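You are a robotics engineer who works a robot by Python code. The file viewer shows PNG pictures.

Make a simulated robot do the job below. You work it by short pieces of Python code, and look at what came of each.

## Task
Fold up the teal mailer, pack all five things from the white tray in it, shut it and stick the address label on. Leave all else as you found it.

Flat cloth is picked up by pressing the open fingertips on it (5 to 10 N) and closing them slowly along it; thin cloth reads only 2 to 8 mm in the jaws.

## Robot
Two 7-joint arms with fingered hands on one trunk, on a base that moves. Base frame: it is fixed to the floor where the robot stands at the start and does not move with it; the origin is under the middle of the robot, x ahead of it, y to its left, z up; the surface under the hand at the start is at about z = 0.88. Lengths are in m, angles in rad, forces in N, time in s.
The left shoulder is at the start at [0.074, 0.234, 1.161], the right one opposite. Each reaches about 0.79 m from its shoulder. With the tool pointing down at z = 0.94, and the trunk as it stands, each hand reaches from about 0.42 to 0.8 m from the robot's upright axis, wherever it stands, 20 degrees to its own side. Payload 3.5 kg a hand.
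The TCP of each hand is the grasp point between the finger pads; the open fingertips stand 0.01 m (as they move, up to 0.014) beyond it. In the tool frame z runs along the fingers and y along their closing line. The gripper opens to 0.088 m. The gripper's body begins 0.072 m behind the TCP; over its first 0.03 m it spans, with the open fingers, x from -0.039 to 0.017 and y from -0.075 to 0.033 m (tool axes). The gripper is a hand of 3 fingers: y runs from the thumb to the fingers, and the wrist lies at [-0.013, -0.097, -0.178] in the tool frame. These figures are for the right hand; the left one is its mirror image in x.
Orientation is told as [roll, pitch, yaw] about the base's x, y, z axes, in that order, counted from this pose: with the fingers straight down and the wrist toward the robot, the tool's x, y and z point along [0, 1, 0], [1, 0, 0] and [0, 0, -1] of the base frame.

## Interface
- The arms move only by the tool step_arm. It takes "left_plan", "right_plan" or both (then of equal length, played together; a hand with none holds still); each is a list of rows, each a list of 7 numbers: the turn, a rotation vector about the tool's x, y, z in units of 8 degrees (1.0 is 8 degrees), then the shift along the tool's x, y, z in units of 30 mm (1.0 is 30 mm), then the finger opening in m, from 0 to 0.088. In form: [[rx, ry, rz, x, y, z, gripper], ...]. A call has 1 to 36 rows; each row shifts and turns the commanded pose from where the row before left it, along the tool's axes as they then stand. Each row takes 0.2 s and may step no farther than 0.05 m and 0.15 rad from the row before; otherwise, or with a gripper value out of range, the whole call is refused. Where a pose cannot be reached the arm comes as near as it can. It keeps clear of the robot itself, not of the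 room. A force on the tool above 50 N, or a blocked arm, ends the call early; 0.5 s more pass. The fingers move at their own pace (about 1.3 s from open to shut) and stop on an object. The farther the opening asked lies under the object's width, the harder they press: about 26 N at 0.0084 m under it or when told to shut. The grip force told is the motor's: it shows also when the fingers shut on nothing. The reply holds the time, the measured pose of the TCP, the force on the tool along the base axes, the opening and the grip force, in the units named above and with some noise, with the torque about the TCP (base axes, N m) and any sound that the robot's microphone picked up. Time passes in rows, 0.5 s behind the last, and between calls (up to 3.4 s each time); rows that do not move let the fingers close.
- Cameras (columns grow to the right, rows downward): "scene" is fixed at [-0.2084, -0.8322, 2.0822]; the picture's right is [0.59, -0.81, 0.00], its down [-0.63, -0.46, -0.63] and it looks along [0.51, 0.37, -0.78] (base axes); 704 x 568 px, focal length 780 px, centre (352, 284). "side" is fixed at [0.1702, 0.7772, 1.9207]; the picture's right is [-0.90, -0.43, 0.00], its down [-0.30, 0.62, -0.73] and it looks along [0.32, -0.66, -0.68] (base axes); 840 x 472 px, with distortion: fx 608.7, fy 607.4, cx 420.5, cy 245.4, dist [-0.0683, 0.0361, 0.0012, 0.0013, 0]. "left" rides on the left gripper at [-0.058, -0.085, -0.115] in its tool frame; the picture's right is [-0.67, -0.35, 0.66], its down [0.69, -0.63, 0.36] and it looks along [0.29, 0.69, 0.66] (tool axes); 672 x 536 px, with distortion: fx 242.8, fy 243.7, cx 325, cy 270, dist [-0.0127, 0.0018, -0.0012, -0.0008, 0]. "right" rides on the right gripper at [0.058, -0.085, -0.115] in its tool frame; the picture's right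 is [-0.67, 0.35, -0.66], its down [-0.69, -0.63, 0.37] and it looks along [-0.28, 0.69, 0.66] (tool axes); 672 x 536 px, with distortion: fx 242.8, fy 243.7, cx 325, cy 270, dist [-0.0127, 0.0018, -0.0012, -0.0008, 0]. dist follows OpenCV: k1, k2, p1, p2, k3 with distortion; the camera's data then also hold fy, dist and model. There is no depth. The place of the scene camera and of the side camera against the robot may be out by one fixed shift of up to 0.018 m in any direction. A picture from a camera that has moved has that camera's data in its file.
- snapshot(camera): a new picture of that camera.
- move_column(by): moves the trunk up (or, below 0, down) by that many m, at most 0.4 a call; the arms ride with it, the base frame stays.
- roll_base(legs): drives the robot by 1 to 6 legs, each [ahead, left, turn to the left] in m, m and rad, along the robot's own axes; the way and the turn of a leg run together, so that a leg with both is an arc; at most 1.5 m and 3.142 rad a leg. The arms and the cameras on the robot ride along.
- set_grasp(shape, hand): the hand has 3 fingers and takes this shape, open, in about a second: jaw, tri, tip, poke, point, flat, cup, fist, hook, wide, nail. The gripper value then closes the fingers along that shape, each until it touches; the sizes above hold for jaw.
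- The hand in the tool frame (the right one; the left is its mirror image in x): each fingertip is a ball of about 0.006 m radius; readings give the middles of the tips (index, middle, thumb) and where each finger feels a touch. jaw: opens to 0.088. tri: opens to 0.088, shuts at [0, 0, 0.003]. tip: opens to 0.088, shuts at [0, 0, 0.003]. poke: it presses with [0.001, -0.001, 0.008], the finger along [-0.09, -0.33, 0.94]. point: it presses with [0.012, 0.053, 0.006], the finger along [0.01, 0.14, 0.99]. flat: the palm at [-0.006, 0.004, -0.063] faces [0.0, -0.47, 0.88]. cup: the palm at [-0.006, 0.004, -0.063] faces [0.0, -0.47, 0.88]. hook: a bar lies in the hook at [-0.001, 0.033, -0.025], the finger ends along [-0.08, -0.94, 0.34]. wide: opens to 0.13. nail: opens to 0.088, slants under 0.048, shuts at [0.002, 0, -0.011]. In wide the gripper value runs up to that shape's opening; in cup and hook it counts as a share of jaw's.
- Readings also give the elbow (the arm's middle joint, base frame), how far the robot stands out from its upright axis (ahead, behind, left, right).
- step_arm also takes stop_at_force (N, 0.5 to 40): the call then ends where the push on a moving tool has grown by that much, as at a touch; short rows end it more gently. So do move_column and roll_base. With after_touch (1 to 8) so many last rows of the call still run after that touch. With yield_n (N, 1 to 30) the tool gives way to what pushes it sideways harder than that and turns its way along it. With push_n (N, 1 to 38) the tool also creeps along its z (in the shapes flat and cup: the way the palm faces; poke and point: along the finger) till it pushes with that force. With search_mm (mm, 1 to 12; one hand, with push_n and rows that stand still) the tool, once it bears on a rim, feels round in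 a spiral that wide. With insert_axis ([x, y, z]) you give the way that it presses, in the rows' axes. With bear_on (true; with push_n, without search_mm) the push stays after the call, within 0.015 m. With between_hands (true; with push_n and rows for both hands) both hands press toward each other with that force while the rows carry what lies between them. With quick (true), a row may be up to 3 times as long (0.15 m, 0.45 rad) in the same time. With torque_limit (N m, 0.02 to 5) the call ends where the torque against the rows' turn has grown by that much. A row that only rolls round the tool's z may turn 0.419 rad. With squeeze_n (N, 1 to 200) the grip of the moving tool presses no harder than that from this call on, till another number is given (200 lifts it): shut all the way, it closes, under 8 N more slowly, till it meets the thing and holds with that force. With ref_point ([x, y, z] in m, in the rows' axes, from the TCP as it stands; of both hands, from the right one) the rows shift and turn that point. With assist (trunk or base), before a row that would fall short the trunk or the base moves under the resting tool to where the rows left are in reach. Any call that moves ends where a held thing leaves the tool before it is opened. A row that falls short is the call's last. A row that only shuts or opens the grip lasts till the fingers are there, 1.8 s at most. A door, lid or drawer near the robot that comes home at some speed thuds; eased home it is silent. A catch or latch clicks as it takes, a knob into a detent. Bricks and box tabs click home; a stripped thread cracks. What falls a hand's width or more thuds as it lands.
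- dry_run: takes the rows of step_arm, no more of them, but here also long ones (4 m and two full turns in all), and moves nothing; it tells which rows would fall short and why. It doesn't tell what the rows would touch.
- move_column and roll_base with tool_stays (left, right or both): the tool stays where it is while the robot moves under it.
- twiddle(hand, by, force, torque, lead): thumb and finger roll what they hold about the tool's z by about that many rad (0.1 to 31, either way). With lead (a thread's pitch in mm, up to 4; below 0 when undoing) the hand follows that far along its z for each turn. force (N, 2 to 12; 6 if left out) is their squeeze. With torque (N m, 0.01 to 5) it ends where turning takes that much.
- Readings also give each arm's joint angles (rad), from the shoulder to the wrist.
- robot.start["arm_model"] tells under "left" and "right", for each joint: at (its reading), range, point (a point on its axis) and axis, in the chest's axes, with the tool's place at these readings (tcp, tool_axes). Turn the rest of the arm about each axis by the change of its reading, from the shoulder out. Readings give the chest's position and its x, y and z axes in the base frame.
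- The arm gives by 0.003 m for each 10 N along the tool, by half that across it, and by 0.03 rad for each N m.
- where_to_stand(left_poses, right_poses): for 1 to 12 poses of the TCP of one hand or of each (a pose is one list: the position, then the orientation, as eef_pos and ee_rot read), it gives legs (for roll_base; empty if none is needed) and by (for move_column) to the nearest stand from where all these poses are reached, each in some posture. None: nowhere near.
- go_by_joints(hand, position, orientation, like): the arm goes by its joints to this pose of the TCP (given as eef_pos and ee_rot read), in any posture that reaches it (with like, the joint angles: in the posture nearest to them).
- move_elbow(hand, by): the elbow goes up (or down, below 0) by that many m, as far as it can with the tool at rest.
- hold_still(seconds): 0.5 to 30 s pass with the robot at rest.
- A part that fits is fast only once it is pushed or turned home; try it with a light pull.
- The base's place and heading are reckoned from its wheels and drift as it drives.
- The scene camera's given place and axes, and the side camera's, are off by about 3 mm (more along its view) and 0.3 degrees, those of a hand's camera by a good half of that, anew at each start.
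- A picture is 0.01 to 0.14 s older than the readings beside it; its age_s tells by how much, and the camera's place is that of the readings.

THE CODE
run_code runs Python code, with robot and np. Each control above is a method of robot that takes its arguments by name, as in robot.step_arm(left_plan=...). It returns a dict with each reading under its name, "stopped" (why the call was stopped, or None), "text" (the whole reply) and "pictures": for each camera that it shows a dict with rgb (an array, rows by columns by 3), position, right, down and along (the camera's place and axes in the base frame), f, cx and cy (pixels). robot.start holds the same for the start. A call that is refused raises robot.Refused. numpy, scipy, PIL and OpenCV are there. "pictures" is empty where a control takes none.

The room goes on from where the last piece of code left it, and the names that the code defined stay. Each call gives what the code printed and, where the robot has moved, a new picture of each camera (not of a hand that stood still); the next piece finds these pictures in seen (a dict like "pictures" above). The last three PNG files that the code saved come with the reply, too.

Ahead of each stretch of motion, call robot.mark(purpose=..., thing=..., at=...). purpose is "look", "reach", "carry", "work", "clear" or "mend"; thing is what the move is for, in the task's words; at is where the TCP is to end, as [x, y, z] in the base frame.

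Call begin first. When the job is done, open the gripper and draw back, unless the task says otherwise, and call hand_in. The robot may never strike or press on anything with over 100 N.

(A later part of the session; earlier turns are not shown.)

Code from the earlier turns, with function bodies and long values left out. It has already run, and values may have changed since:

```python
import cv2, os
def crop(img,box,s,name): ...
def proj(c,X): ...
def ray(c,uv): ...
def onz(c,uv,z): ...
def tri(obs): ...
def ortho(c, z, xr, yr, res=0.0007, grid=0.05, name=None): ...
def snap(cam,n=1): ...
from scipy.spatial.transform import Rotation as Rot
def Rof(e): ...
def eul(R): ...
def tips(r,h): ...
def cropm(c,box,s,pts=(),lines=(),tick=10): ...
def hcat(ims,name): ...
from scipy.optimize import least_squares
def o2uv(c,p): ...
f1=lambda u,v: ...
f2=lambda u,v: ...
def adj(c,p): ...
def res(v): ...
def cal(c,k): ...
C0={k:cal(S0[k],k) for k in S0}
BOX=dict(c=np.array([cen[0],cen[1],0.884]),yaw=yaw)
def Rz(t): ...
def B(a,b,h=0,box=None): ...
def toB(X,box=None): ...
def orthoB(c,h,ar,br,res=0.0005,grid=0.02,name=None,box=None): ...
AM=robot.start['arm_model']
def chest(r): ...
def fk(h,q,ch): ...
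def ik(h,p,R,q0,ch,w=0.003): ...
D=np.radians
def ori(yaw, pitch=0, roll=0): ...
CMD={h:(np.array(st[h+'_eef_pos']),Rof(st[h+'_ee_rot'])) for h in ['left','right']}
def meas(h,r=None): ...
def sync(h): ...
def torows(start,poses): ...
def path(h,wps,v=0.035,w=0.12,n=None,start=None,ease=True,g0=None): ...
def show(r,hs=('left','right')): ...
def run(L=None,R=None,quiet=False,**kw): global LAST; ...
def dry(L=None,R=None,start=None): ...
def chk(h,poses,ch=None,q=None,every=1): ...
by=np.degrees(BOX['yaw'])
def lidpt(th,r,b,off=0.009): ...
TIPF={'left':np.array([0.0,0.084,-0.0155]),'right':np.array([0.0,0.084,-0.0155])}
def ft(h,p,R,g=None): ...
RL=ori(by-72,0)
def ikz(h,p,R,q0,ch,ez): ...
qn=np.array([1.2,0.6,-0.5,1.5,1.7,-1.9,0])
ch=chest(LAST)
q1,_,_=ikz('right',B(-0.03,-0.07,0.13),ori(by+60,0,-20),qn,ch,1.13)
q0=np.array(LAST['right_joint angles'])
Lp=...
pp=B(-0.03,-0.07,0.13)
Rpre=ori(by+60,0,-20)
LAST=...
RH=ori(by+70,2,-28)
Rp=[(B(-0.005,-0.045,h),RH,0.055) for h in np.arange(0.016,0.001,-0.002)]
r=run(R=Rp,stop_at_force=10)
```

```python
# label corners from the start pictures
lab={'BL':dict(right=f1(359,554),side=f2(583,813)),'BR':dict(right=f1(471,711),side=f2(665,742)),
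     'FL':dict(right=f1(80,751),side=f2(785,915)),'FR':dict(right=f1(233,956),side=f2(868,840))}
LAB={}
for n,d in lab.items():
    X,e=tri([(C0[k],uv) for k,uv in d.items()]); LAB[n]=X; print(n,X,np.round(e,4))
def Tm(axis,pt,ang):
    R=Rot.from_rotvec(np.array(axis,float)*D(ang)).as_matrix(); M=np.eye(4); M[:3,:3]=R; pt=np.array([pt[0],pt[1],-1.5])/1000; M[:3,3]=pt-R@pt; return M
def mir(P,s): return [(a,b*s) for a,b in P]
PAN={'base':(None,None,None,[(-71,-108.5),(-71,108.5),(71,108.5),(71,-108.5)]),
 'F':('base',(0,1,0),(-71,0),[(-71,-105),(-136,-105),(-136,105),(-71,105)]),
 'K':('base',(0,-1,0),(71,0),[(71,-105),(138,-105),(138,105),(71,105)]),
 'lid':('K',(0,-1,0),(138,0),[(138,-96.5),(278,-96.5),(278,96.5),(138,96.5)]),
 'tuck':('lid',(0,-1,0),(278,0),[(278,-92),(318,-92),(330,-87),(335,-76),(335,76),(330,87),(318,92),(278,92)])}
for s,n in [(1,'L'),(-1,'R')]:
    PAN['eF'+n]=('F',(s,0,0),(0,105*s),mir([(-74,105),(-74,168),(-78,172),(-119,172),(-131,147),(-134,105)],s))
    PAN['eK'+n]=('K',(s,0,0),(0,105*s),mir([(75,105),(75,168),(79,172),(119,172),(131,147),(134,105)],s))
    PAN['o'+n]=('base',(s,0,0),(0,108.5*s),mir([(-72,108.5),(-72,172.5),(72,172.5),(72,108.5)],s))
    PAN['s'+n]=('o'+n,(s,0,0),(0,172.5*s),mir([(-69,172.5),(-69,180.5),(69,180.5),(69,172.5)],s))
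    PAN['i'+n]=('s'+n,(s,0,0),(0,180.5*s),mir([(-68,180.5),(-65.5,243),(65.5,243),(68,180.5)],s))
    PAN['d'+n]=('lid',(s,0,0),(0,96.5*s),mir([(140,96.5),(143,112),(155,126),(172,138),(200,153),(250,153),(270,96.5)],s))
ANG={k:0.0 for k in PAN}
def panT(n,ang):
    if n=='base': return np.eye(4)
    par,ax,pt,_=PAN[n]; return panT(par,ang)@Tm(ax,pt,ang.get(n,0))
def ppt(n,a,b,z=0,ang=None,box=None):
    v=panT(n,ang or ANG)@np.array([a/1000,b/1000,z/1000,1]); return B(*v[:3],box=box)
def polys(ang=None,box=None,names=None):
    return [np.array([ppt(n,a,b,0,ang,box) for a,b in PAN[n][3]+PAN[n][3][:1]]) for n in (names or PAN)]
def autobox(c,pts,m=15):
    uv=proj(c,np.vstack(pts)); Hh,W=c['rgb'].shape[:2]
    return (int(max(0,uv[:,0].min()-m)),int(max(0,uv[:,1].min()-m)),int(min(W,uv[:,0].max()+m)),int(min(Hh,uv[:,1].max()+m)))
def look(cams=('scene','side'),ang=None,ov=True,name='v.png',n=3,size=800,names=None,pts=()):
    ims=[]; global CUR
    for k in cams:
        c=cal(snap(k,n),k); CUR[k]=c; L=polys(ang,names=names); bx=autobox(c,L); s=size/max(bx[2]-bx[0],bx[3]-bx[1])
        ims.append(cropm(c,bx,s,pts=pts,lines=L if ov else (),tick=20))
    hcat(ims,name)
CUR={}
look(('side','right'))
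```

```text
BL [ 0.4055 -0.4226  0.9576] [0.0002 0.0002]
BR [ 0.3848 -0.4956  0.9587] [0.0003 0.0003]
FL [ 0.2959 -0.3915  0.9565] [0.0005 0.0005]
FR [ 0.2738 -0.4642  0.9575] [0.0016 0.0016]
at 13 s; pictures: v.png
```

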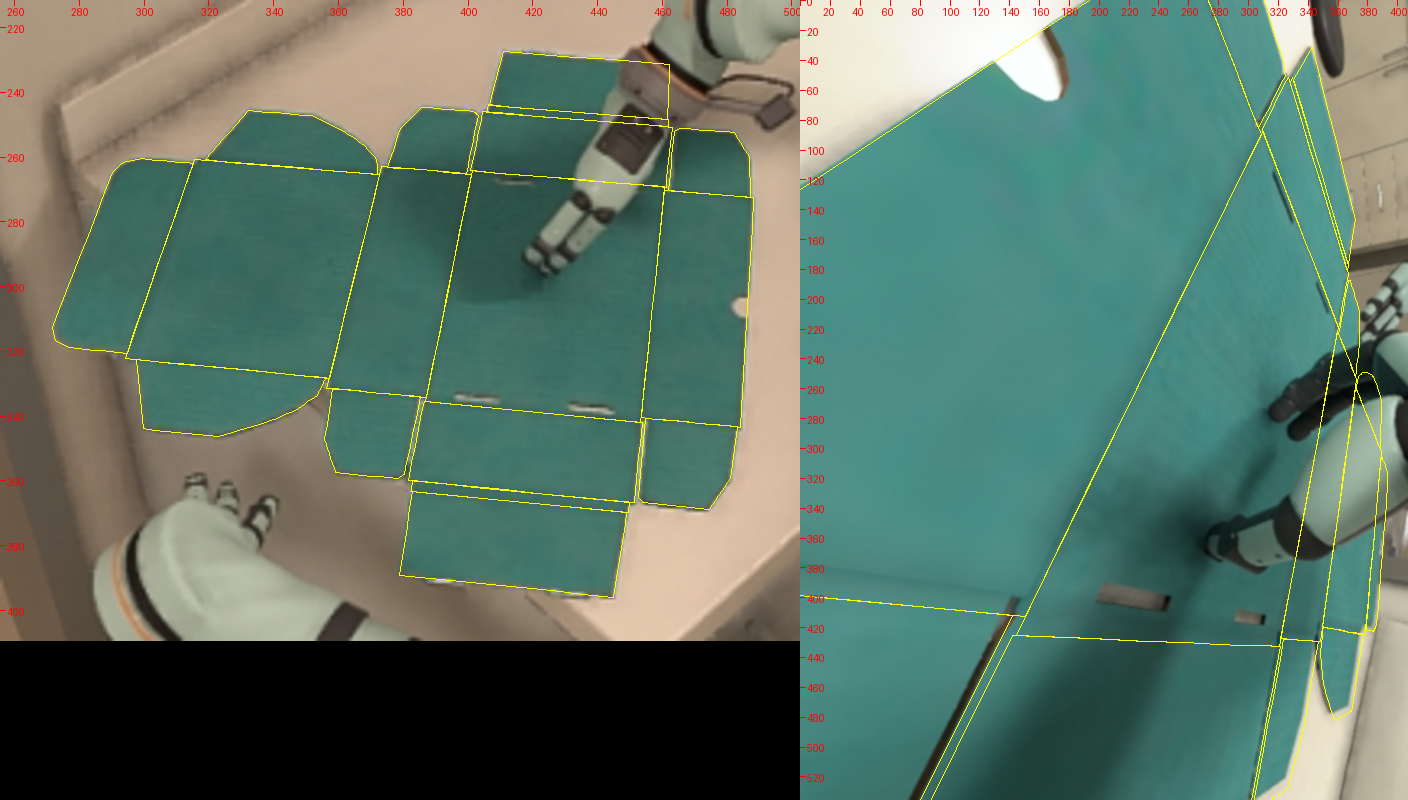

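```python
HOLD=(B(-0.005,-0.045,0.0065),RH,0.055)
def lidpose(th,r=0.13,b=0.135):
    off=np.interp(th,[0,45,90,130],[0.022,0.022,0.019,0.017]); yw=np.interp(th,[0,50],[-72,-88])
    return ft('left',lidpt(th,r,b,off),ori(by+yw))
Lp=path('left',[ft('left',B(0.201,0.137,-0.028),RL)],v=0.015)+[]
Rp=path('right',[HOLD],n=3,ease=False)
robot.mark(purpose='work',thing='teal mailer: fold the back wall up',at=[float(x) for x in lidpose(100)[0]])
s=(Lp[-1][0],Lp[-1][1])
Lp+=path('left',[lidpose(t) for t in range(5,101,5)],v=0.014,start=s)
print(len(Lp)); dry(L=Lp)
r=run(L=Lp,R=Rp); print(r['left_elbow'],r['right_elbow'])
ANG.update(K=95,lid=8,dL=5); look()
```

```text
24
every row is in reach
left fingertips at the last pose, as now bent (base frame): [[0.571, 0.095, 1.017], [0.592, 0.092, 1.015], [0.537, 0.116, 1.038]]
t 18.7 stopped: None
left pos [0.5515 0.1721 0.9992] box [0.0625 0.2219 0.1152] err [-0.0021  0.0024 -0.0005] rot err 0.005 F [0.3, 1.2, 0.4] w 0.0 gf 0.1
right pos [ 0.5718 -0.1029  0.8922] box [-0.0068 -0.045   0.0082] err [-0.0017 -0.0006  0.0017] rot err 0.005 F [-0.4, 1.0, 8.5] w 0.051 gf 0.2
  | right_touch: [[0.0069, 0.0354, 0.0094], -, [0.0015, -0.0352, 0.0101]]
  | left joints allow a turn about the tool's z of: [1.047, -1.571]
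  | right joints allow a turn about the tool's z of: [2.269, -3.84]
[0.3141, 0.3338, 1.0001] [0.2929, -0.4102, 1.0425]
at 19 s; pictures: scene, right, left, side, v.png
```

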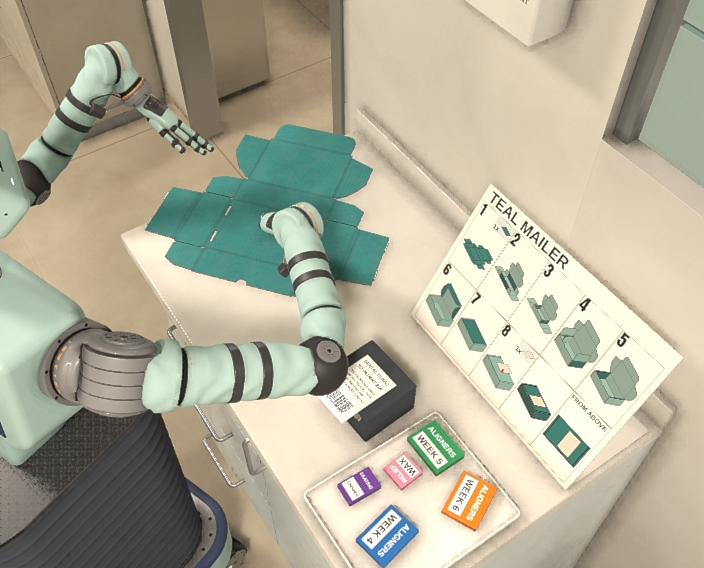

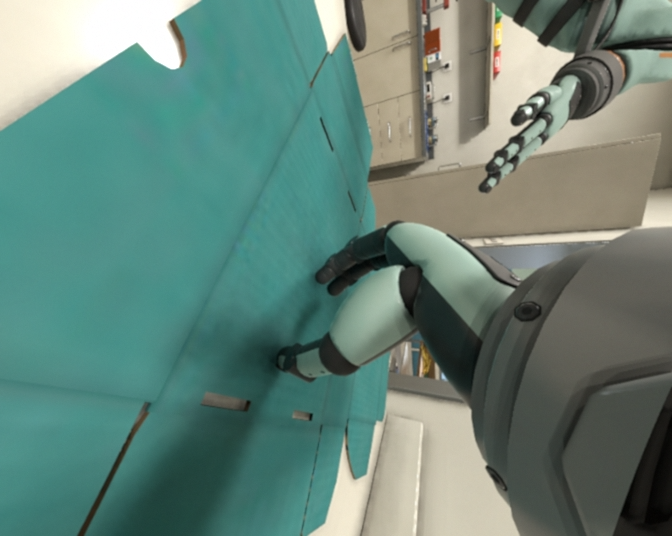

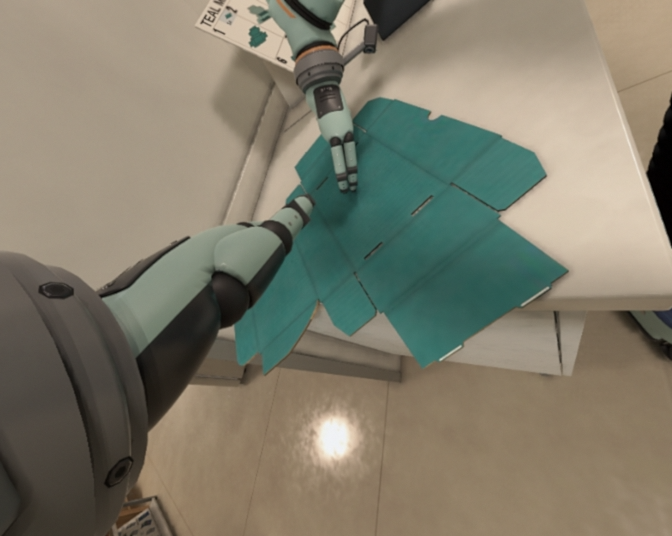

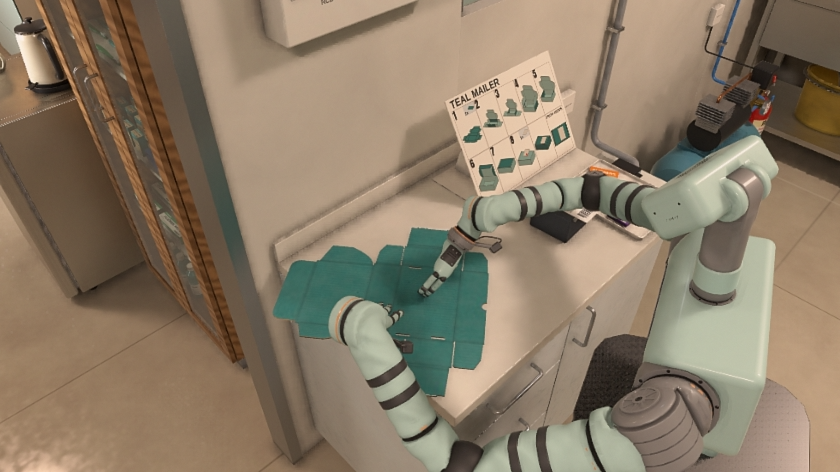

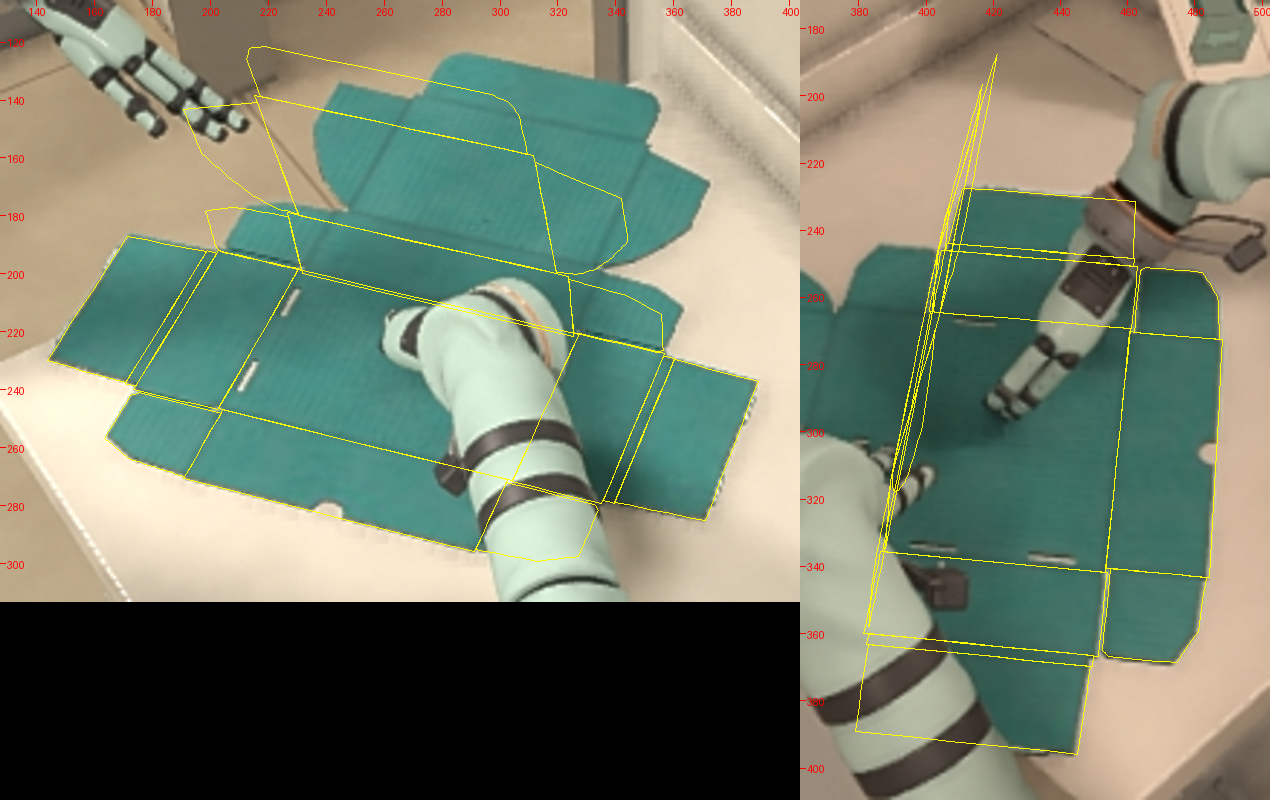

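```python
ANG.update(K=0,lid=0,dL=20)
look(('scene','left'),names=['K','lid','tuck','dL','dR','eKL'],size=800)
```

```text
at 19 s; pictures: v.png
```

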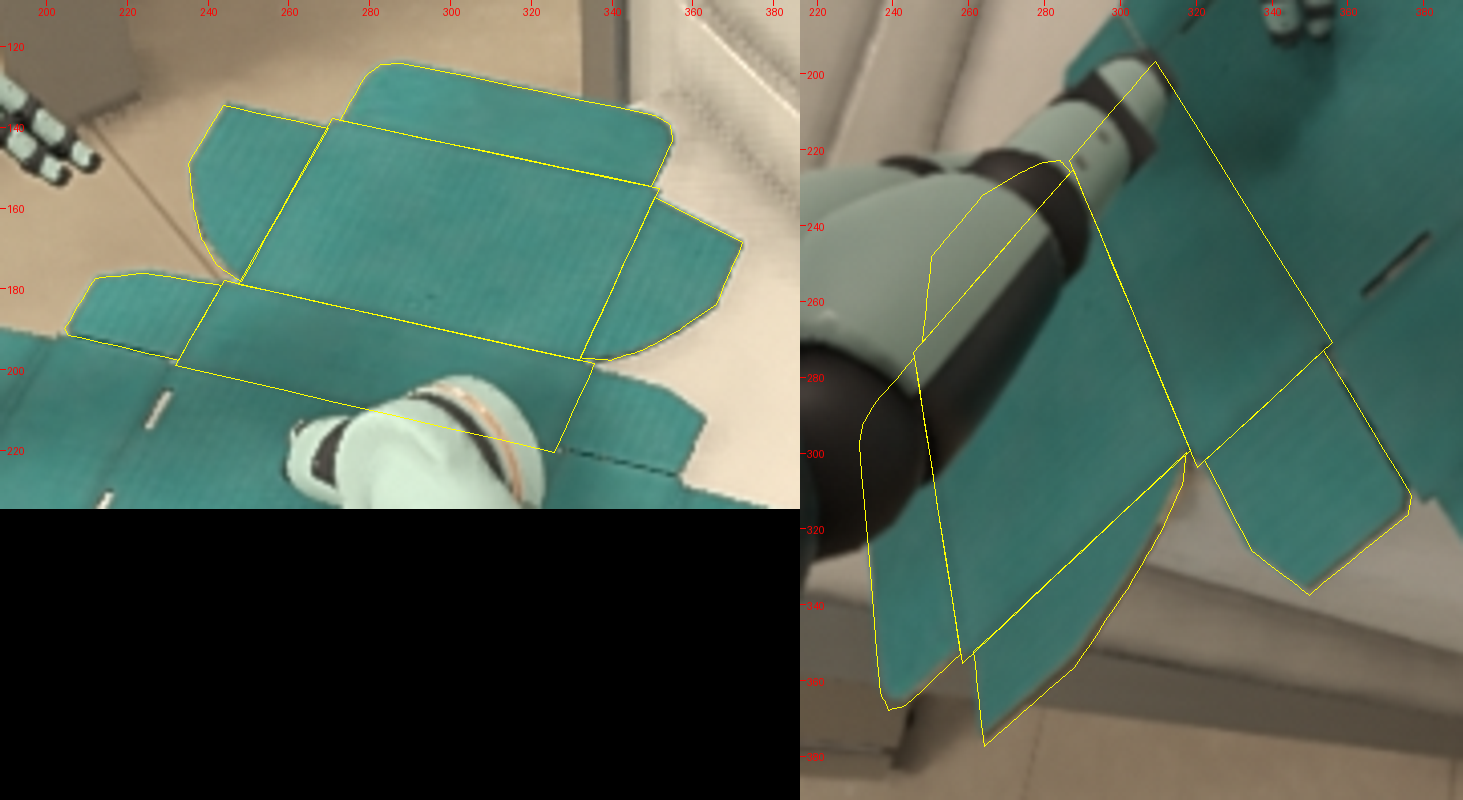

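```python
ch=chest(LAST)
q=np.array([1.271, 1.049, -0.857, 1.775, 1.84, -1.237, -0.192])
pp_=path('right',[(B(-0.008,-0.048,0.05),RH,0.055),(B(-0.005,-0.045,0.01),RH,0.055)],v=0.02,start=(pp,Rpre))
chk('right',pp_,q=q,every=20); print(LAST['right_joint angles'])
# coarse sphere model of a hand (right hand, tool frame)
def spheres(h,p,R,shape='jaw',w=0.055):
    S=[((-0.013,-0.055,-0.122),0.044),((-0.013,-0.097,-0.178),0.055),((0.058,-0.085,-0.115),0.022),((-0.005,-0.02,-0.09),0.022),((-0.002,0.005,-0.066),0.02)]
    def cap(a,b,r0,r1,n=7):
        for t in np.linspace(0,1,n): S.append((tuple(np.array(a)*(1-t)+np.array(b)*t),r0*(1-t)+r1*t))
    if shape=='jaw':
        y=w/2+0.006
        cap((0.008,0.018,-0.058),(0.006,y*0.7+0.018,-0.028),0.009,0.008,4); cap((0.006,y*0.7+0.018,-0.028),(0.005,y,0.003),0.008,0.006,4)
        cap((-0.011,0.018,-0.060),(-0.011,y*0.6+0.026,-0.036),0.009,0.008,4); cap((-0.011,y*0.6+0.026,-0.036),(-0.009,y,0.003),0.008,0.006,4)
        cap((0.004,-0.035,-0.08),(0.002,-0.02-y*0.5,-0.04),0.015,0.011,4); cap((0.002,-0.02-y*0.5,-0.04),(0,-y,0.002),0.009,0.007,4)
    else:
        cap((0.008,0.018,-0.058),(0.0087,0.08,-0.018),0.009,0.006); cap((-0.011,0.018,-0.06),(-0.009,0.0895,-0.016),0.009,0.006)
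        cap((0.02,-0.025,-0.085),(0.028,0.01,-0.06),0.015,0.011,4); cap((0.028,0.01,-0.06),(0.034,0.047,-0.039),0.009,0.007,4)
    c=np.array([s[0] for s in S],float); 
    if h=='left': c[:,0]*=-1
    return p+c@R.T,np.array([s[1] for s in S])
def clear(h,p,R,shape,w=0.055,ang=None,names=None,box=None):
    c,r=spheres(h,p,R,shape,w); cb=toB(c,box); out={}
    for n in (names or PAN):
        M=np.linalg.inv(panT(n,ang or ANG)); l=(cb@M[:3,:3].T+M[:3,3])*1000
        poly=np.array(PAN[n][3],np.float32)
        dd=np.array([max(0,-cv2.pointPolygonTest(poly,(float(x),float(y)),True)) for x,y,_ in l])
        d=np.hypot(dd,l[:,2]+1.5)-1.5-r*1000; i=d.argmin(); out[n]=(round(float(d[i]),1),int(i))
    return out
RH2=ori(by+45,2,-25); H2=B(-0.075,-0.05,0.0065)
for K,l in [(125,15),(130,15),(135,15)]:
    print(K,clear('right',H2,RH2,'jaw',ang=dict(K=K,lid=l,dR=0),names=['K','lid','tuck','dR','eKR']))
chk('right',path('right',[(H2,RH2)]),every=20)
```

```text
0 err 0.000 0.00 [ 1.25  1.03 -0.86  1.75  1.83 -1.22 -0.24] elbow [ 0.302 -0.426  1.125]
8 err 0.000 0.00 [ 1.02  0.85 -0.86  1.63  1.62 -0.98 -0.66] elbow [ 0.295 -0.404  1.045]
[1.021, 0.853, -0.862, 1.655, 1.595, -0.976, -0.634]
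125 {'K': (71.0, 16), 'lid': (27.8, 0), 'tuck': (16.6, 0), 'dR': (38.7, 0), 'eKR': (108.0, 20)}
130 {'K': (66.1, 16), 'lid': (12.9, 0), 'tuck': (-4.8, 0), 'dR': (26.5, 0), 'eKR': (103.8, 20)}
135 {'K': (61.6, 16), 'lid': (1.5, 0), 'tuck': (-26.3, 0), 'dR': (17.7, 0), 'eKR': (99.9, 20)}
0 err 0.000 0.00 [ 1.01  0.86 -0.86  1.67  1.56 -0.97 -0.58] elbow [ 0.29  -0.408  1.043]
5 err 0.000 0.00 [ 0.84  0.93 -0.79  2.04  1.11 -1.19  0.24] elbow [ 0.254 -0.436  1.024]
at 19 s; pictures: none, as the robot has not moved
```

```python
from scipy.optimize import brentq
for K,l in [(100,15),(105,15),(110,15),(115,15)]:
    print(K,clear('right',*meas('right'),'jaw',ang=dict(K=K,lid=l,dR=0),names=['K','lid','tuck','dR','eKR']))
def lidpose(th):
    r=np.interp(th,[0,40],[0.125,0.11]); b=np.interp(th,[0,25],[0.074,0.058]); R=ori(by+np.interp(th,[0,50],[-72,-92]),np.interp(th,[0,90],[14,6]))
    def f(off):
        p=ft('left',lidpt(th,r,b,off),R); return clear('left',p[0],R,'flat',ang=dict(K=th,dL=20),names=['lid'])['lid'][0]
    off=0.06
    while f(off)>0.3 and off>0: off-=0.001
    return ft('left',lidpt(th,r,b,off),R),off
for th in [0,15,30,60,90,110]:
    p,off=lidpose(th); print(th,round(off,3),clear('left',p[0],p[1],'flat',ang=dict(K=th,dL=20),names=['K','lid','dL','eKL','oL','iL']))
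R14=ori(by-72,14)
Lp1=path('left',[ft('left',B(0.15,0.185,0.06),ori(by-78,5)),ft('left',B(0.19,0.185,0.0),R14),ft('left',B(0.196,0.15,-0.026),R14),ft('left',B(0.196,0.076,-0.02),R14)],v=0.028)
for p in Lp1: print(toB(p[0]+p[1]@TIPF['left']),clear('left',p[0],p[1],'flat',ang=dict(dL=20),names=['lid','dL','eKL','iL']))
q=chk('left',Lp1,every=4)
q=chk('left',[lidpose(t)[0] for t in range(0,121,10)],q=q,every=3)
```

```text
100 {'K': (47.5, 20), 'lid': (48.1, 0), 'tuck': (54.5, 0), 'dR': (48.7, 0), 'eKR': (81.3, 28)}
105 {'K': (45.3, 20), 'lid': (33.0, 0), 'tuck': (35.9, 1), 'dR': (33.8, 0), 'eKR': (79.2, 28)}
110 {'K': (39.9, 16), 'lid': (17.5, 0), 'tuck': (16.1, 1), 'dR': (18.4, 0), 'eKR': (76.4, 28)}
115 {'K': (34.1, 16), 'lid': (1.6, 0), 'tuck': (-3.2, 1), 'dR': (2.9, 0), 'eKR': (73.2, 28)}
0 0.021 {'K': (5.5, 26), 'lid': (0.1, 26), 'dL': (-1.0, 26), 'eKL': (1.4, 22), 'oL': (49.4, 2), 'iL': (16.4, 2)}
15 0.035 {'K': (8.9, 25), 'lid': (-0.0, 26), 'dL': (-3.9, 4), 'eKL': (11.1, 22), 'oL': (66.6, 2), 'iL': (44.2, 2)}
30 0.042 {'K': (15.3, 26), 'lid': (-0.5, 26), 'dL': (-1.5, 22), 'eKL': (20.5, 25), 'oL': (81.4, 26), 'iL': (75.1, 2)}
60 0.046 {'K': (35.6, 26), 'lid': (0.2, 26), 'dL': (0.2, 26), 'eKL': (39.8, 26), 'oL': (101.9, 26), 'iL': (123.1, 22)}
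90 0.041 {'K': (49.3, 11), 'lid': (0.1, 26), 'dL': (0.1, 26), 'eKL': (60.3, 26), 'oL': (119.0, 11), 'iL': (142.9, 22)}
110 0.032 {'K': (47.8, 11), 'lid': (0.3, 26), 'dL': (0.3, 26), 'eKL': (63.8, 10), 'oL': (119.0, 11), 'iL': (141.0, 4)}
[0.0742 0.1413 0.1267] {'lid': (137.9, 18), 'dL': (131.4, 18), 'eKL': (121.3, 18), 'iL': (128.0, 11)}
[0.0899 0.154  0.1163] {'lid': (127.8, 18), 'dL': (116.9, 18), 'eKL': (111.0, 18), 'iL': (115.6, 11)}
[0.1099 0.1686 0.1011] {'lid': (117.4, 18), 'dL': (99.4, 18), 'eKL': (95.8, 18), 'iL': (102.8, 11)}
[0.1282 0.1792 0.0845] {'lid': (109.7, 18), 'dL': (82.0, 18), 'eKL': (81.3, 18), 'iL': (94.4, 11)}
[0.1446 0.1846 0.0667] {'lid': (101.7, 18), 'dL': (64.7, 18), 'eKL': (66.3, 11), 'iL': (87.6, 26)}
[0.1585 0.1853 0.0486] {'lid': (92.2, 18), 'dL': (47.2, 18), 'eKL': (54.6, 11), 'iL': (76.5, 26)}
[0.1717 0.1855 0.0277] {'lid': (84.0, 18), 'dL': (31.9, 18), 'eKL': (47.6, 11), 'iL': (68.4, 26)}
[0.1842 0.1853 0.0078] {'lid': (79.6, 18), 'dL': (27.3, 18), 'eKL': (44.7, 26), 'iL': (65.6, 22)}
[ 0.1935  0.1791 -0.0101] {'lid': (73.2, 18), 'dL': (30.3, 18), 'eKL': (38.3, 26), 'iL': (65.4, 22)}
[ 0.1957  0.1548 -0.0254] {'lid': (52.8, 18), 'dL': (32.4, 17), 'eKL': (26.5, 26), 'iL': (57.7, 2)}
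[ 0.1972  0.1315 -0.0259] {'lid': (32.4, 18), 'dL': (24.7, 16), 'eKL': (18.4, 26), 'iL': (37.8, 2)}
[ 0.1974  0.1063 -0.0246] {'lid': (15.1, 18), 'dL': (14.0, 26), 'eKL': (10.6, 25), 'iL': (21.2, 2)}
[ 0.1967  0.0859 -0.0219] {'lid': (6.4, 17), 'dL': (4.0, 26), 'eKL': (4.2, 22), 'iL': (16.2, 2)}
[ 0.196  0.076 -0.02 ] {'lid': (0.2, 16), 'dL': (-1.2, 26), 'eKL': (1.9, 22), 'iL': (17.4, 2)}
0 err 0.000 0.00 [ 0.98  0.47 -0.01  1.51  1.91 -2.29  0.21] elbow [0.312 0.331 0.997]
4 err 0.000 0.00 [ 0.9   0.42  0.17  1.31  1.62 -2.07 -0.15] elbow [0.297 0.327 0.974]
8 err 0.000 0.00 [ 0.87  0.33  0.27  1.01  1.39 -1.6  -0.61] elbow [0.289 0.307 0.956]
12 err 0.000 0.00 [ 1.01  0.21  0.2   0.79  1.23 -1.37 -0.69] elbow [0.317 0.261 0.98 ]
13 err 0.000 0.00 [ 1.02  0.2   0.19  0.77  1.22 -1.35 -0.68] elbow [0.319 0.256 0.983]
0 err 0.000 0.00 [ 1.03  0.2   0.19  0.76  1.21 -1.34 -0.69] elbow [0.32  0.255 0.984]
3 err 0.001 0.00 [ 1.38  0.28  0.23  0.21  1.3  -1.4  -0.98] elbow [0.367 0.246 1.089]
4 err 0.003 0.02 [ 1.42  0.29  0.24  0.19  1.3  -1.47 -0.98] elbow [0.37  0.246 1.103]
5 err 0.005 0.02 [ 1.46  0.3   0.26  0.19  1.31 -1.56 -0.96] elbow [0.372 0.246 1.115]
6 err 0.000 0.00 [ 1.41  0.28  0.26  0.37  1.33 -1.71 -0.8 ] elbow [0.369 0.245 1.098]
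9 err 0.000 0.00 [ 1.18  0.19  0.21  1.05  1.51 -2.13 -0.24] elbow [0.343 0.24  1.023]
12 err 0.000 0.00 [ 0.97  0.15  0.1   1.49  1.67 -2.29  0.08] elbow [0.308 0.243 0.967]
at 19 s; pictures: none, as the robot has not moved
```

```python
def lidpose(th):
    r=np.interp(th,[0,40],[0.134,0.112]); b=np.interp(th,[0,25],[0.074,0.058]); R=ori(by+np.interp(th,[0,40,95],[-72,-72,-90]),np.interp(th,[0,90],[14,6]))
    def f(off):
        p=ft('left',lidpt(th,r,b,off),R); return clear('left',p[0],R,'flat',ang=dict(K=th,dL=20),names=['lid'])['lid'][0]
    off=0.06
    while f(off)>0.3 and off>0: off-=0.001
    return ft('left',lidpt(th,r,b,off),R),off
Lp1=path('left',[ft('left',B(0.15,0.185,0.06),ori(by-78,5)),ft('left',B(0.196,0.185,0.0),R14),ft('left',B(0.204,0.15,-0.026),R14),ft('left',B(0.205,0.076,-0.021),R14)],v=0.028)
Lp2=path('left',[lidpose(t)[0] for t in range(8,113,8)],v=0.014,start=Lp1[-1][:2])
dry(L=Lp1+Lp2)
robot.mark(purpose='mend',thing='teal mailer: get under the lid again after it slipped off',at=[float(x) for x in Lp1[-1][0]])
r=run(L=Lp1,quiet=True); print(r['stopped'],r['left_ft_force'])
if not r['stopped']:
    robot.mark(purpose='work',thing='teal mailer: fold the back wall up',at=[float(x) for x in Lp2[-1][0]])
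    r=run(L=Lp2); print(r['left_elbow'],r['right_elbow'])
ANG.update(K=105,lid=15,dL=20); look()
```

```text
every row is in reach
left fingertips at the last pose, as now bent (base frame): [[0.589, 0.021, 1.0], [0.608, 0.019, 0.997], [0.554, 0.044, 1.019]]
None [-0.2, 0.2, -0.5]
t 26.9 stopped: None
left pos [0.5709 0.0949 0.975 ] box [0.056  0.1426 0.091 ] err [-0.0034  0.0017 -0.0006] rot err 0.004 F [1.0, 1.4, -0.1] w 0.0 gf 0.1
right pos [ 0.5732 -0.1037  0.8931] box [-0.0057 -0.0462  0.0091] err [-0.0003 -0.0014  0.0026] rot err 0.005 F [-0.9, -1.2, 9.4] w 0.0523 gf 0.7
  | left_touch: [-, -, [-0.0422, 0.0494, -0.0343]]
  | right_touch: [[0.007, 0.0337, 0.0093], -, [0.0015, -0.0392, 0.0094]]
  | left joints allow a turn about the tool's z of: [1.396, -2.094]
[0.3142, 0.26, 0.9799] [0.2932, -0.4095, 1.0414]
at 27 s; pictures: scene, left, side, v.png
```

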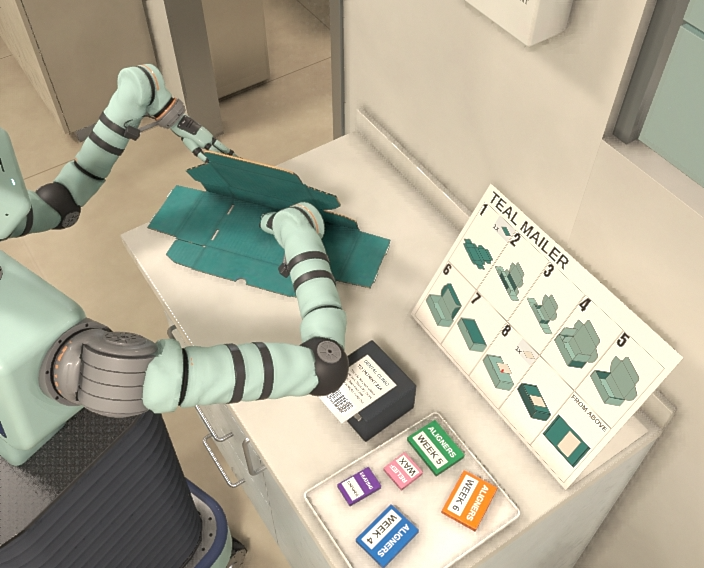

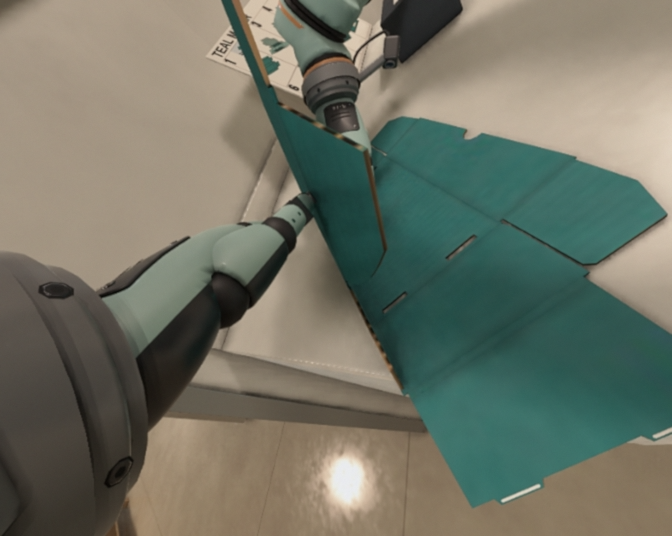

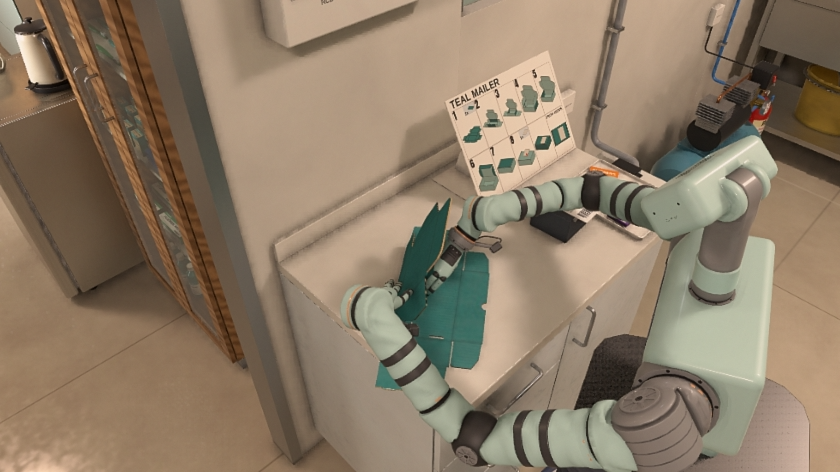

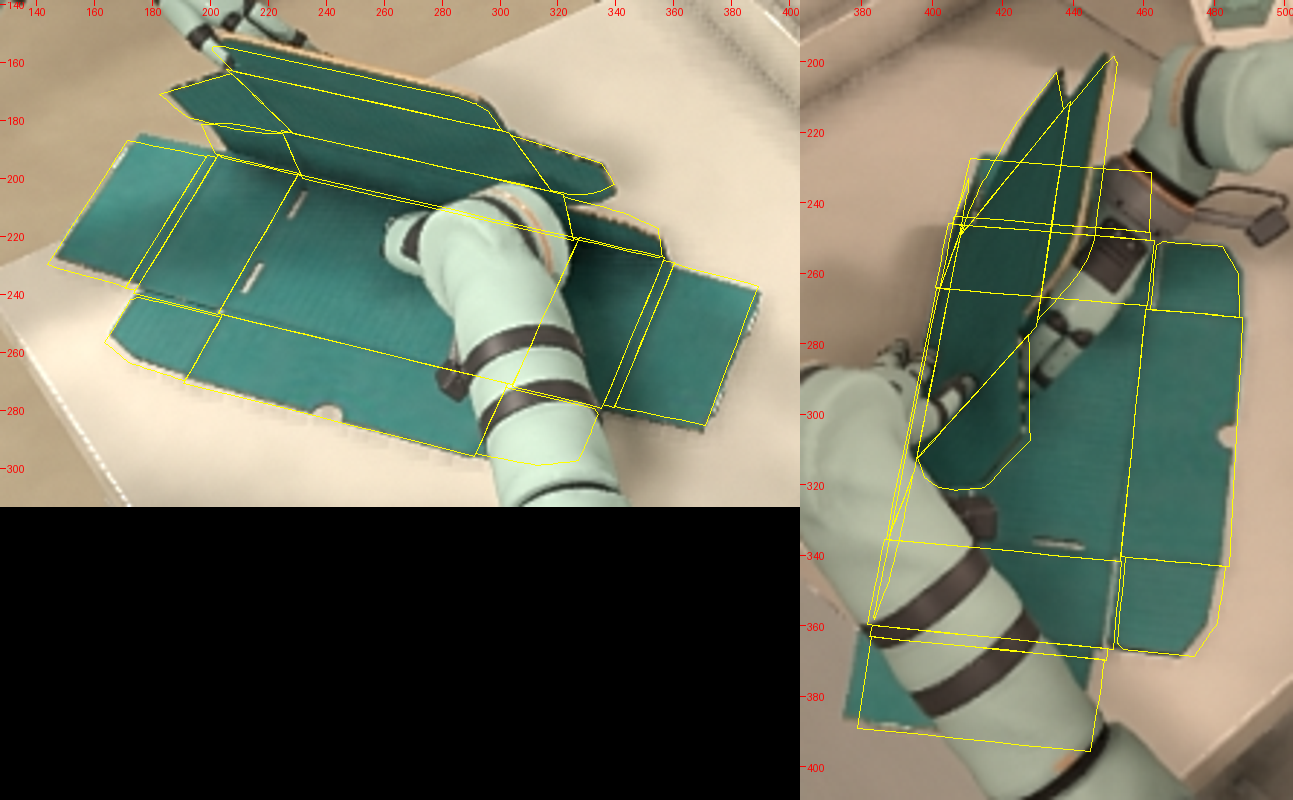

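```python
def masks(c):
    im=cv2.GaussianBlur(c['rgb'],(0,0),0.5).astype(float); R,G,Bb=im[...,0],im[...,1],im[...,2]
    teal=((G-R)/(G+8)>0.24)&((G-Bb)/(G+8)<0.3)&(Bb-G<8)
    bg=(R>G+2)&(R>105)&((R-Bb)/(R+1)<0.42)
    return teal,bg
def clipz(c,X,zn=0.02):
    z=(X-c['position'])@c['along']; out=[]
    for i in range(len(X)):
        j=(i+1)%len(X)
        if z[i]>zn: out.append(X[i])
        if (z[i]>zn)!=(z[j]>zn): out.append(X[i]+(X[j]-X[i])*(zn-z[i])/(z[j]-z[i]))
    return np.array(out)
def pin(c,X):
    d=X-c['position']; z=d@c['along']; return np.stack([c['cx']+c['f']*(d@c['right'])/z,c['cy']+c.get('fy',c['f'])*(d@c['down'])/z],-1)
def undist(c):
    c=dict(c)
    if c.get('dist') is not None:
        K=np.array([[c['f'],0,c['cx']],[0,c['fy'],c['cy']],[0,0,1]]); c['rgb']=cv2.undistort(c['rgb'],K,np.array(c['dist'])); c['dist']=None
    return c
def worldpolys(ang,box,zs=(0,-3)):
    out=[]; Rb=box.get('R',None); Rb=Rz(box['yaw']) if Rb is None else Rb
    for n in PAN:
        M=panT(n,ang); P2=np.array(PAN[n][3],float)/1000
        for z in zs: out.append((np.c_[P2,np.full(len(P2),z/1000)]@M[:3,:3].T+M[:3,3])@Rb.T+box['c'])
    return out
def sil(c,WP,bx,ss=3):
    m=np.zeros(((bx[3]-bx[1])*ss,(bx[2]-bx[0])*ss),np.uint8)
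    for i in range(0,len(WP),2):
        Q=[clipz(c,X) for X in WP[i:i+2]]; Q=[q for q in Q if len(q)]
        if not Q: continue
        uv=(pin(c,np.vstack(Q))-np.array(bx[:2])+0.5)*ss-0.5
        cv2.fillConvexPoly(m,cv2.convexHull(np.round(np.clip(uv,-2e4,2e4)*16).astype(np.int32)),255,cv2.LINE_8,4)
    return cv2.resize(m,(bx[2]-bx[0],bx[3]-bx[1]),interpolation=cv2.INTER_AREA)/255.
def fit(keys,cams=('scene','side'),pose=True,apply=True,fresh=True,prior=0.01,pts=()):
    data=[]
    for k in cams:
        if fresh: CUR[k]=cal(snap(k,2),k)
        c=undist(CUR[k]); bx=autobox(c,polys(),25); t,b=masks(c); sl=(slice(bx[1],bx[3]),slice(bx[0],bx[2]))
        data.append((c,bx,t[sl],b[sl],1.0 if k in('scene','side') else 0.5))
    def un(v):
        ang=dict(ANG); ang.update({k:ANG[k]+v[3+i] for i,k in enumerate(keys)})
        box=dict(c=BOX['c']+np.array([v[0],v[1],0])/1000*pose,yaw=BOX['yaw']+D(v[2])*0.5*pose); return ang,box
    def f(v,sg):
        ang,box=un(v); WP=worldpolys(ang,box); r=[]
        for c,bx,t,b,w in data:
            m=sil(c,WP,bx); e=(1-m)*t-m*b
            r.append(w*cv2.GaussianBlur(e,(0,0),sg)[::2,::2].ravel())
        for k,(n,a,b_),uv in pts: r.append(2*(proj(CUR[k],ppt(n,a,b_,-1.5,ang,box))-np.array(uv)))
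        return np.concatenate(r+[prior*v])
    v=np.zeros(3+len(keys))
    for sg,hh in [(4,2.0),(2,1.0),(1.2,0.6)]:
        for it in range(5):
            r0=f(v,sg); J=np.array([(f(v+hh*e,sg)-f(v-hh*e,sg))/(2*hh) for e in np.eye(len(v))]).T
            dv=np.clip(-np.linalg.solve(J.T@J+1e-4*np.eye(len(v)),J.T@r0),-8,8)
            best=min([0,0.5,1,2],key=lambda s:(f(v+s*dv,sg)**2).sum()); v=v+best*dv
            if best==0 or np.abs(dv).max()<0.1: break
    ang,box=un(v); sd=np.sqrt(np.diag(np.linalg.inv(J.T@J+1e-6*np.eye(len(v)))))
    print('box',box['c'],round(np.degrees(box['yaw']),2),{k:(round(ang[k],1),round(sd[3+i],1)) for i,k in enumerate(keys)})
    if apply: ANG.update(ang); BOX.update(box)
fit(['K','lid','dL','dR','tuck'],cams=('scene','side','left','right'))
look(('side','left'))
```

```text
box [ 0.5663 -0.062   0.884 ] 17.27 {'K': (np.float64(115.5), np.float64(0.4)), 'lid': (np.float64(-0.9), np.float64(0.6)), 'dL': (np.float64(18.6), np.float64(1.8)), 'dR': (np.float64(-0.1), np.float64(1.4)), 'tuck': (np.float64(5.9), np.float64(1.0))}
at 27 s; pictures: v.png
```

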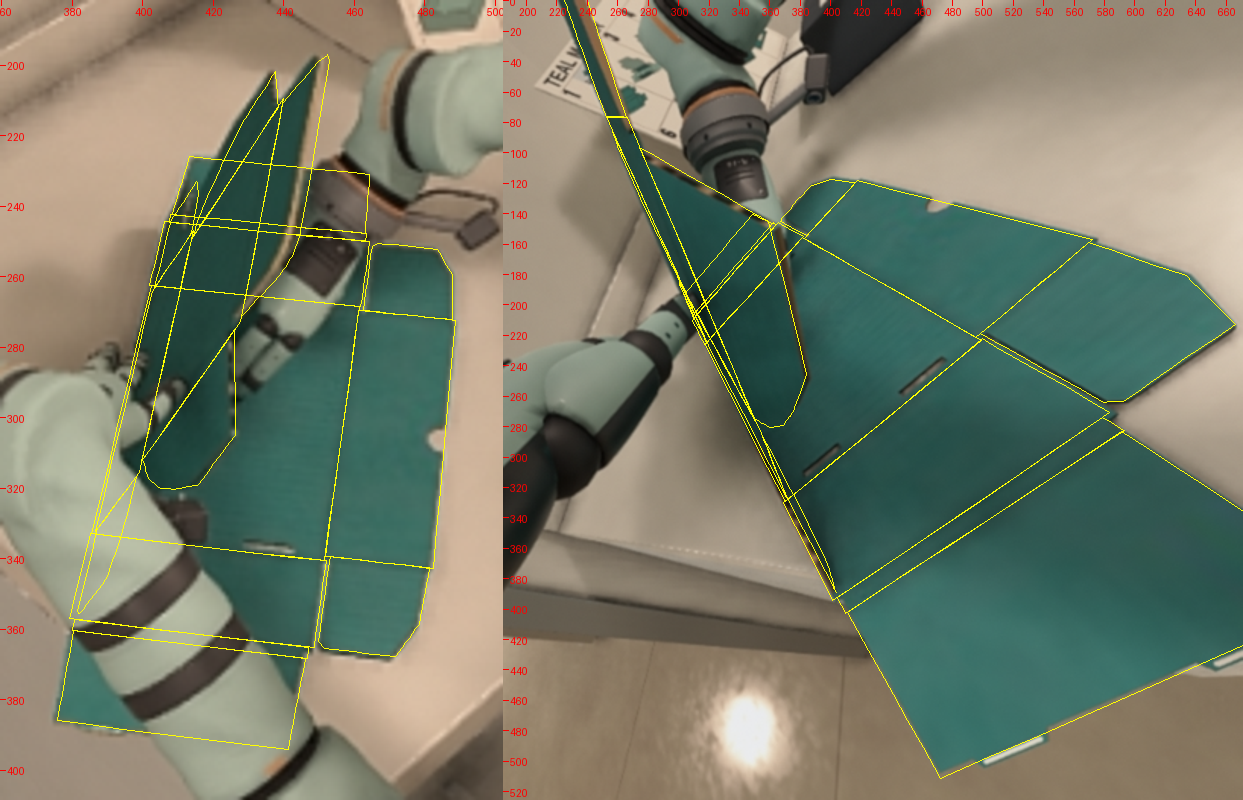

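```python
by=np.degrees(BOX['yaw'])
Lp=path('left',[lidpose(t)[0] for t in (104,96,88,80)],v=0.012)
robot.mark(purpose='clear',thing='teal mailer: back wall',at=[float(x) for x in Lp[-1][0]])
r=run(L=Lp); ANG.update(K=88,lid=0,tuck=0)
fit(['K','lid','dL'],cams=('scene','side','left','right')); look(('side','left'))
```

```text
t 29.0 stopped: None
left pos [0.6498 0.1127 0.9588] box [0.1316 0.142  0.0748] err [-0.001   0.0026 -0.0015] rot err 0.008 F [1.0, -0.5, 0.4] w 0.0 gf 0.1
right pos [ 0.5732 -0.1038  0.8931] box [-0.0058 -0.042   0.0091] err [-0.0003 -0.0015  0.0026] rot err 0.005 F [-0.5, -0.5, 8.1] w 0.0523 gf 0.5
  | left_touch: [-, -, [-0.0358, 0.0486, -0.0432]]
  | right_touch: [[0.007, 0.034, 0.0093], -, [0.0008, -0.0378, 0.0085]]
  | left joints allow a turn about the tool's z of: [0.349, -2.618]
box [ 0.5668 -0.0615  0.884 ] 17.05 {'K': (np.float64(77.3), np.float64(0.2)), 'lid': (np.float64(3.1), np.float64(0.3)), 'dL': (np.float64(22.3), np.float64(2.3))}
at 29 s; pictures: scene, left, side, v.png
```

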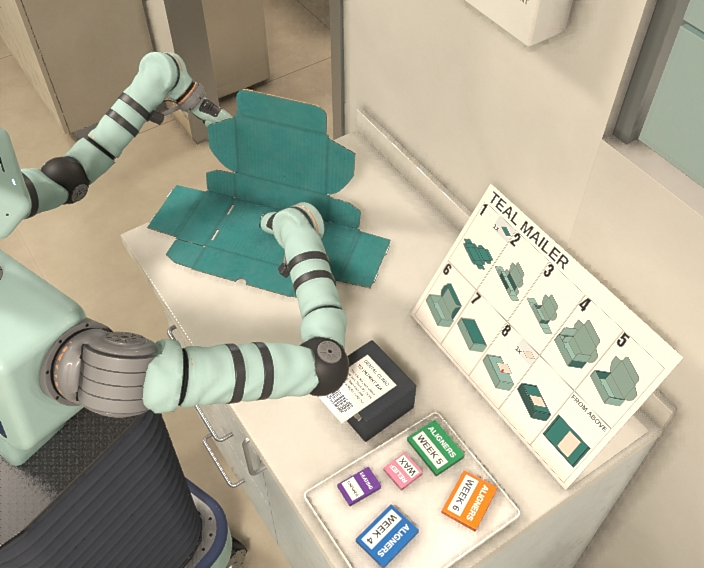

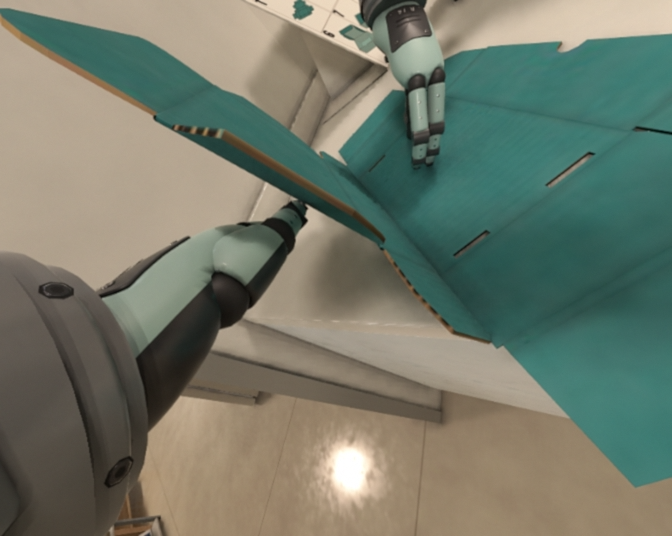

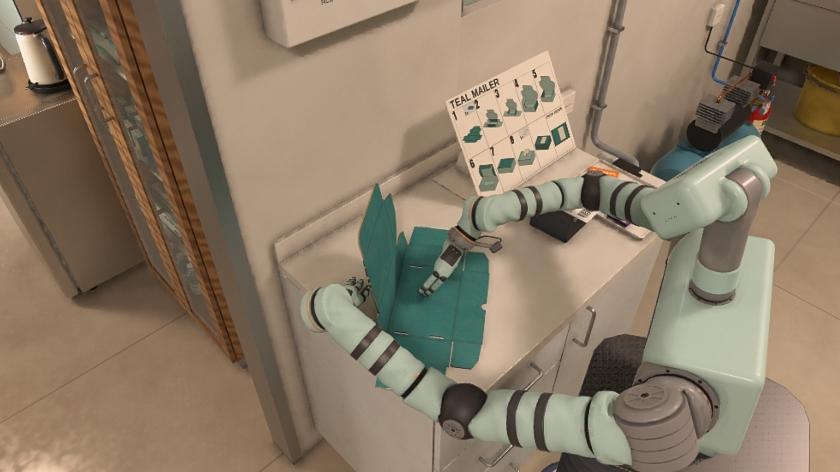

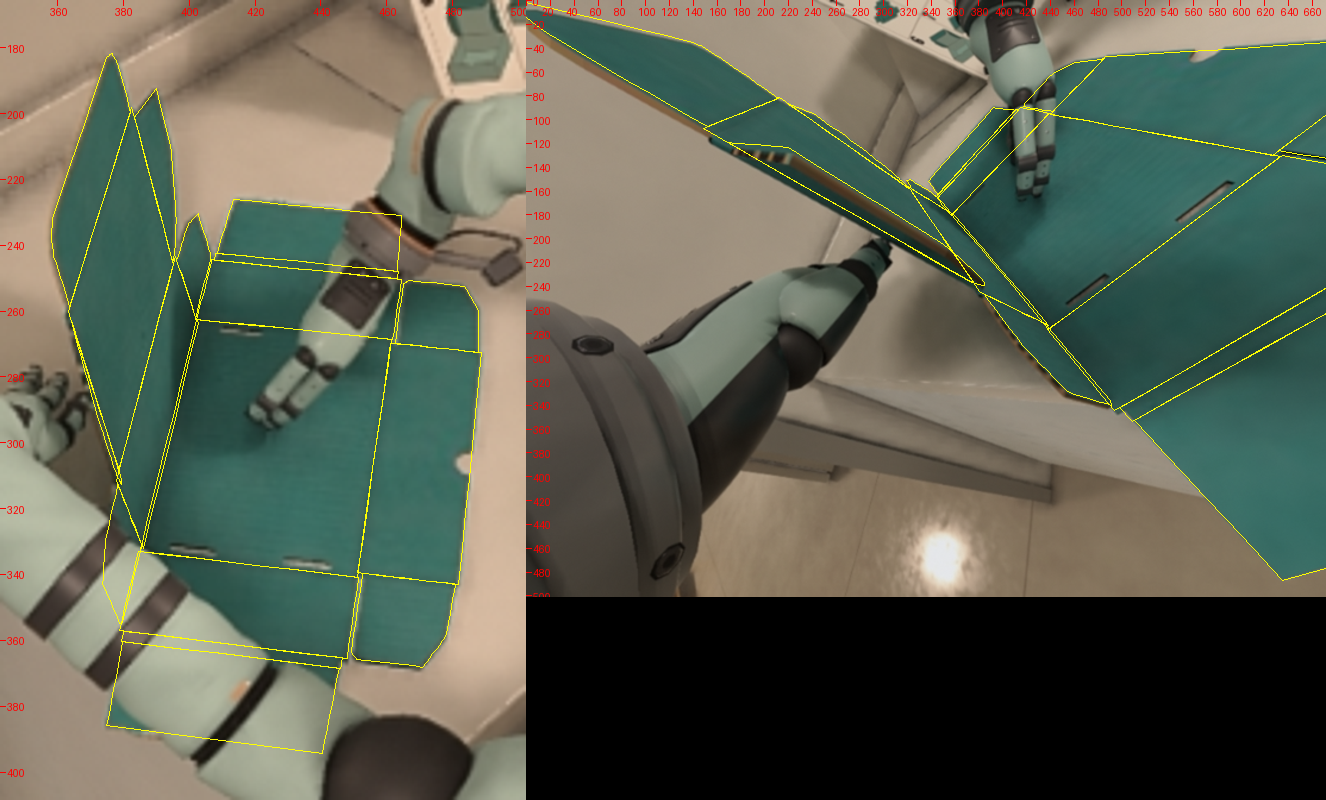

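```python
Lp=path('left',[lidpose(t)[0] for t in (72,64,56)],v=0.012)
robot.mark(purpose='clear',thing='teal mailer: back wall',at=[float(x) for x in Lp[-1][0]])
r=run(L=Lp); ANG.update(K=62,lid=0,tuck=0)
fit(['K','lid','dL'],cams=('scene','side','left','right')); look(('side','left'))
```

```text
t 30.9 stopped: None
left pos [0.6819 0.1182 0.9184] box [0.1627 0.138  0.0344] err [0.0003 0.0017 0.0013] rot err 0.006 F [0.5, 0.0, -0.8] w 0.0 gf 0.0
right pos [ 0.5732 -0.1038  0.8931] box [-0.0063 -0.0423  0.0091] err [-0.0003 -0.0015  0.0026] rot err 0.005 F [-0.8, -1.5, 8.6] w 0.0523 gf 0.3
  | left_touch: [-, -, [-0.036, 0.0406, -0.0473]]
  | right_touch: [[0.0073, 0.034, 0.0089], -, [0.0014, -0.0382, 0.0093]]
  | left joints allow a turn about the tool's z of: [0.175, -2.269]
box [ 0.567  -0.0626  0.884 ] 17.1 {'K': (np.float64(56.0), np.float64(0.3)), 'lid': (np.float64(0.1), np.float64(0.4)), 'dL': (np.float64(21.9), np.float64(0.4))}
at 31 s; pictures: scene, left, side, v.png
```

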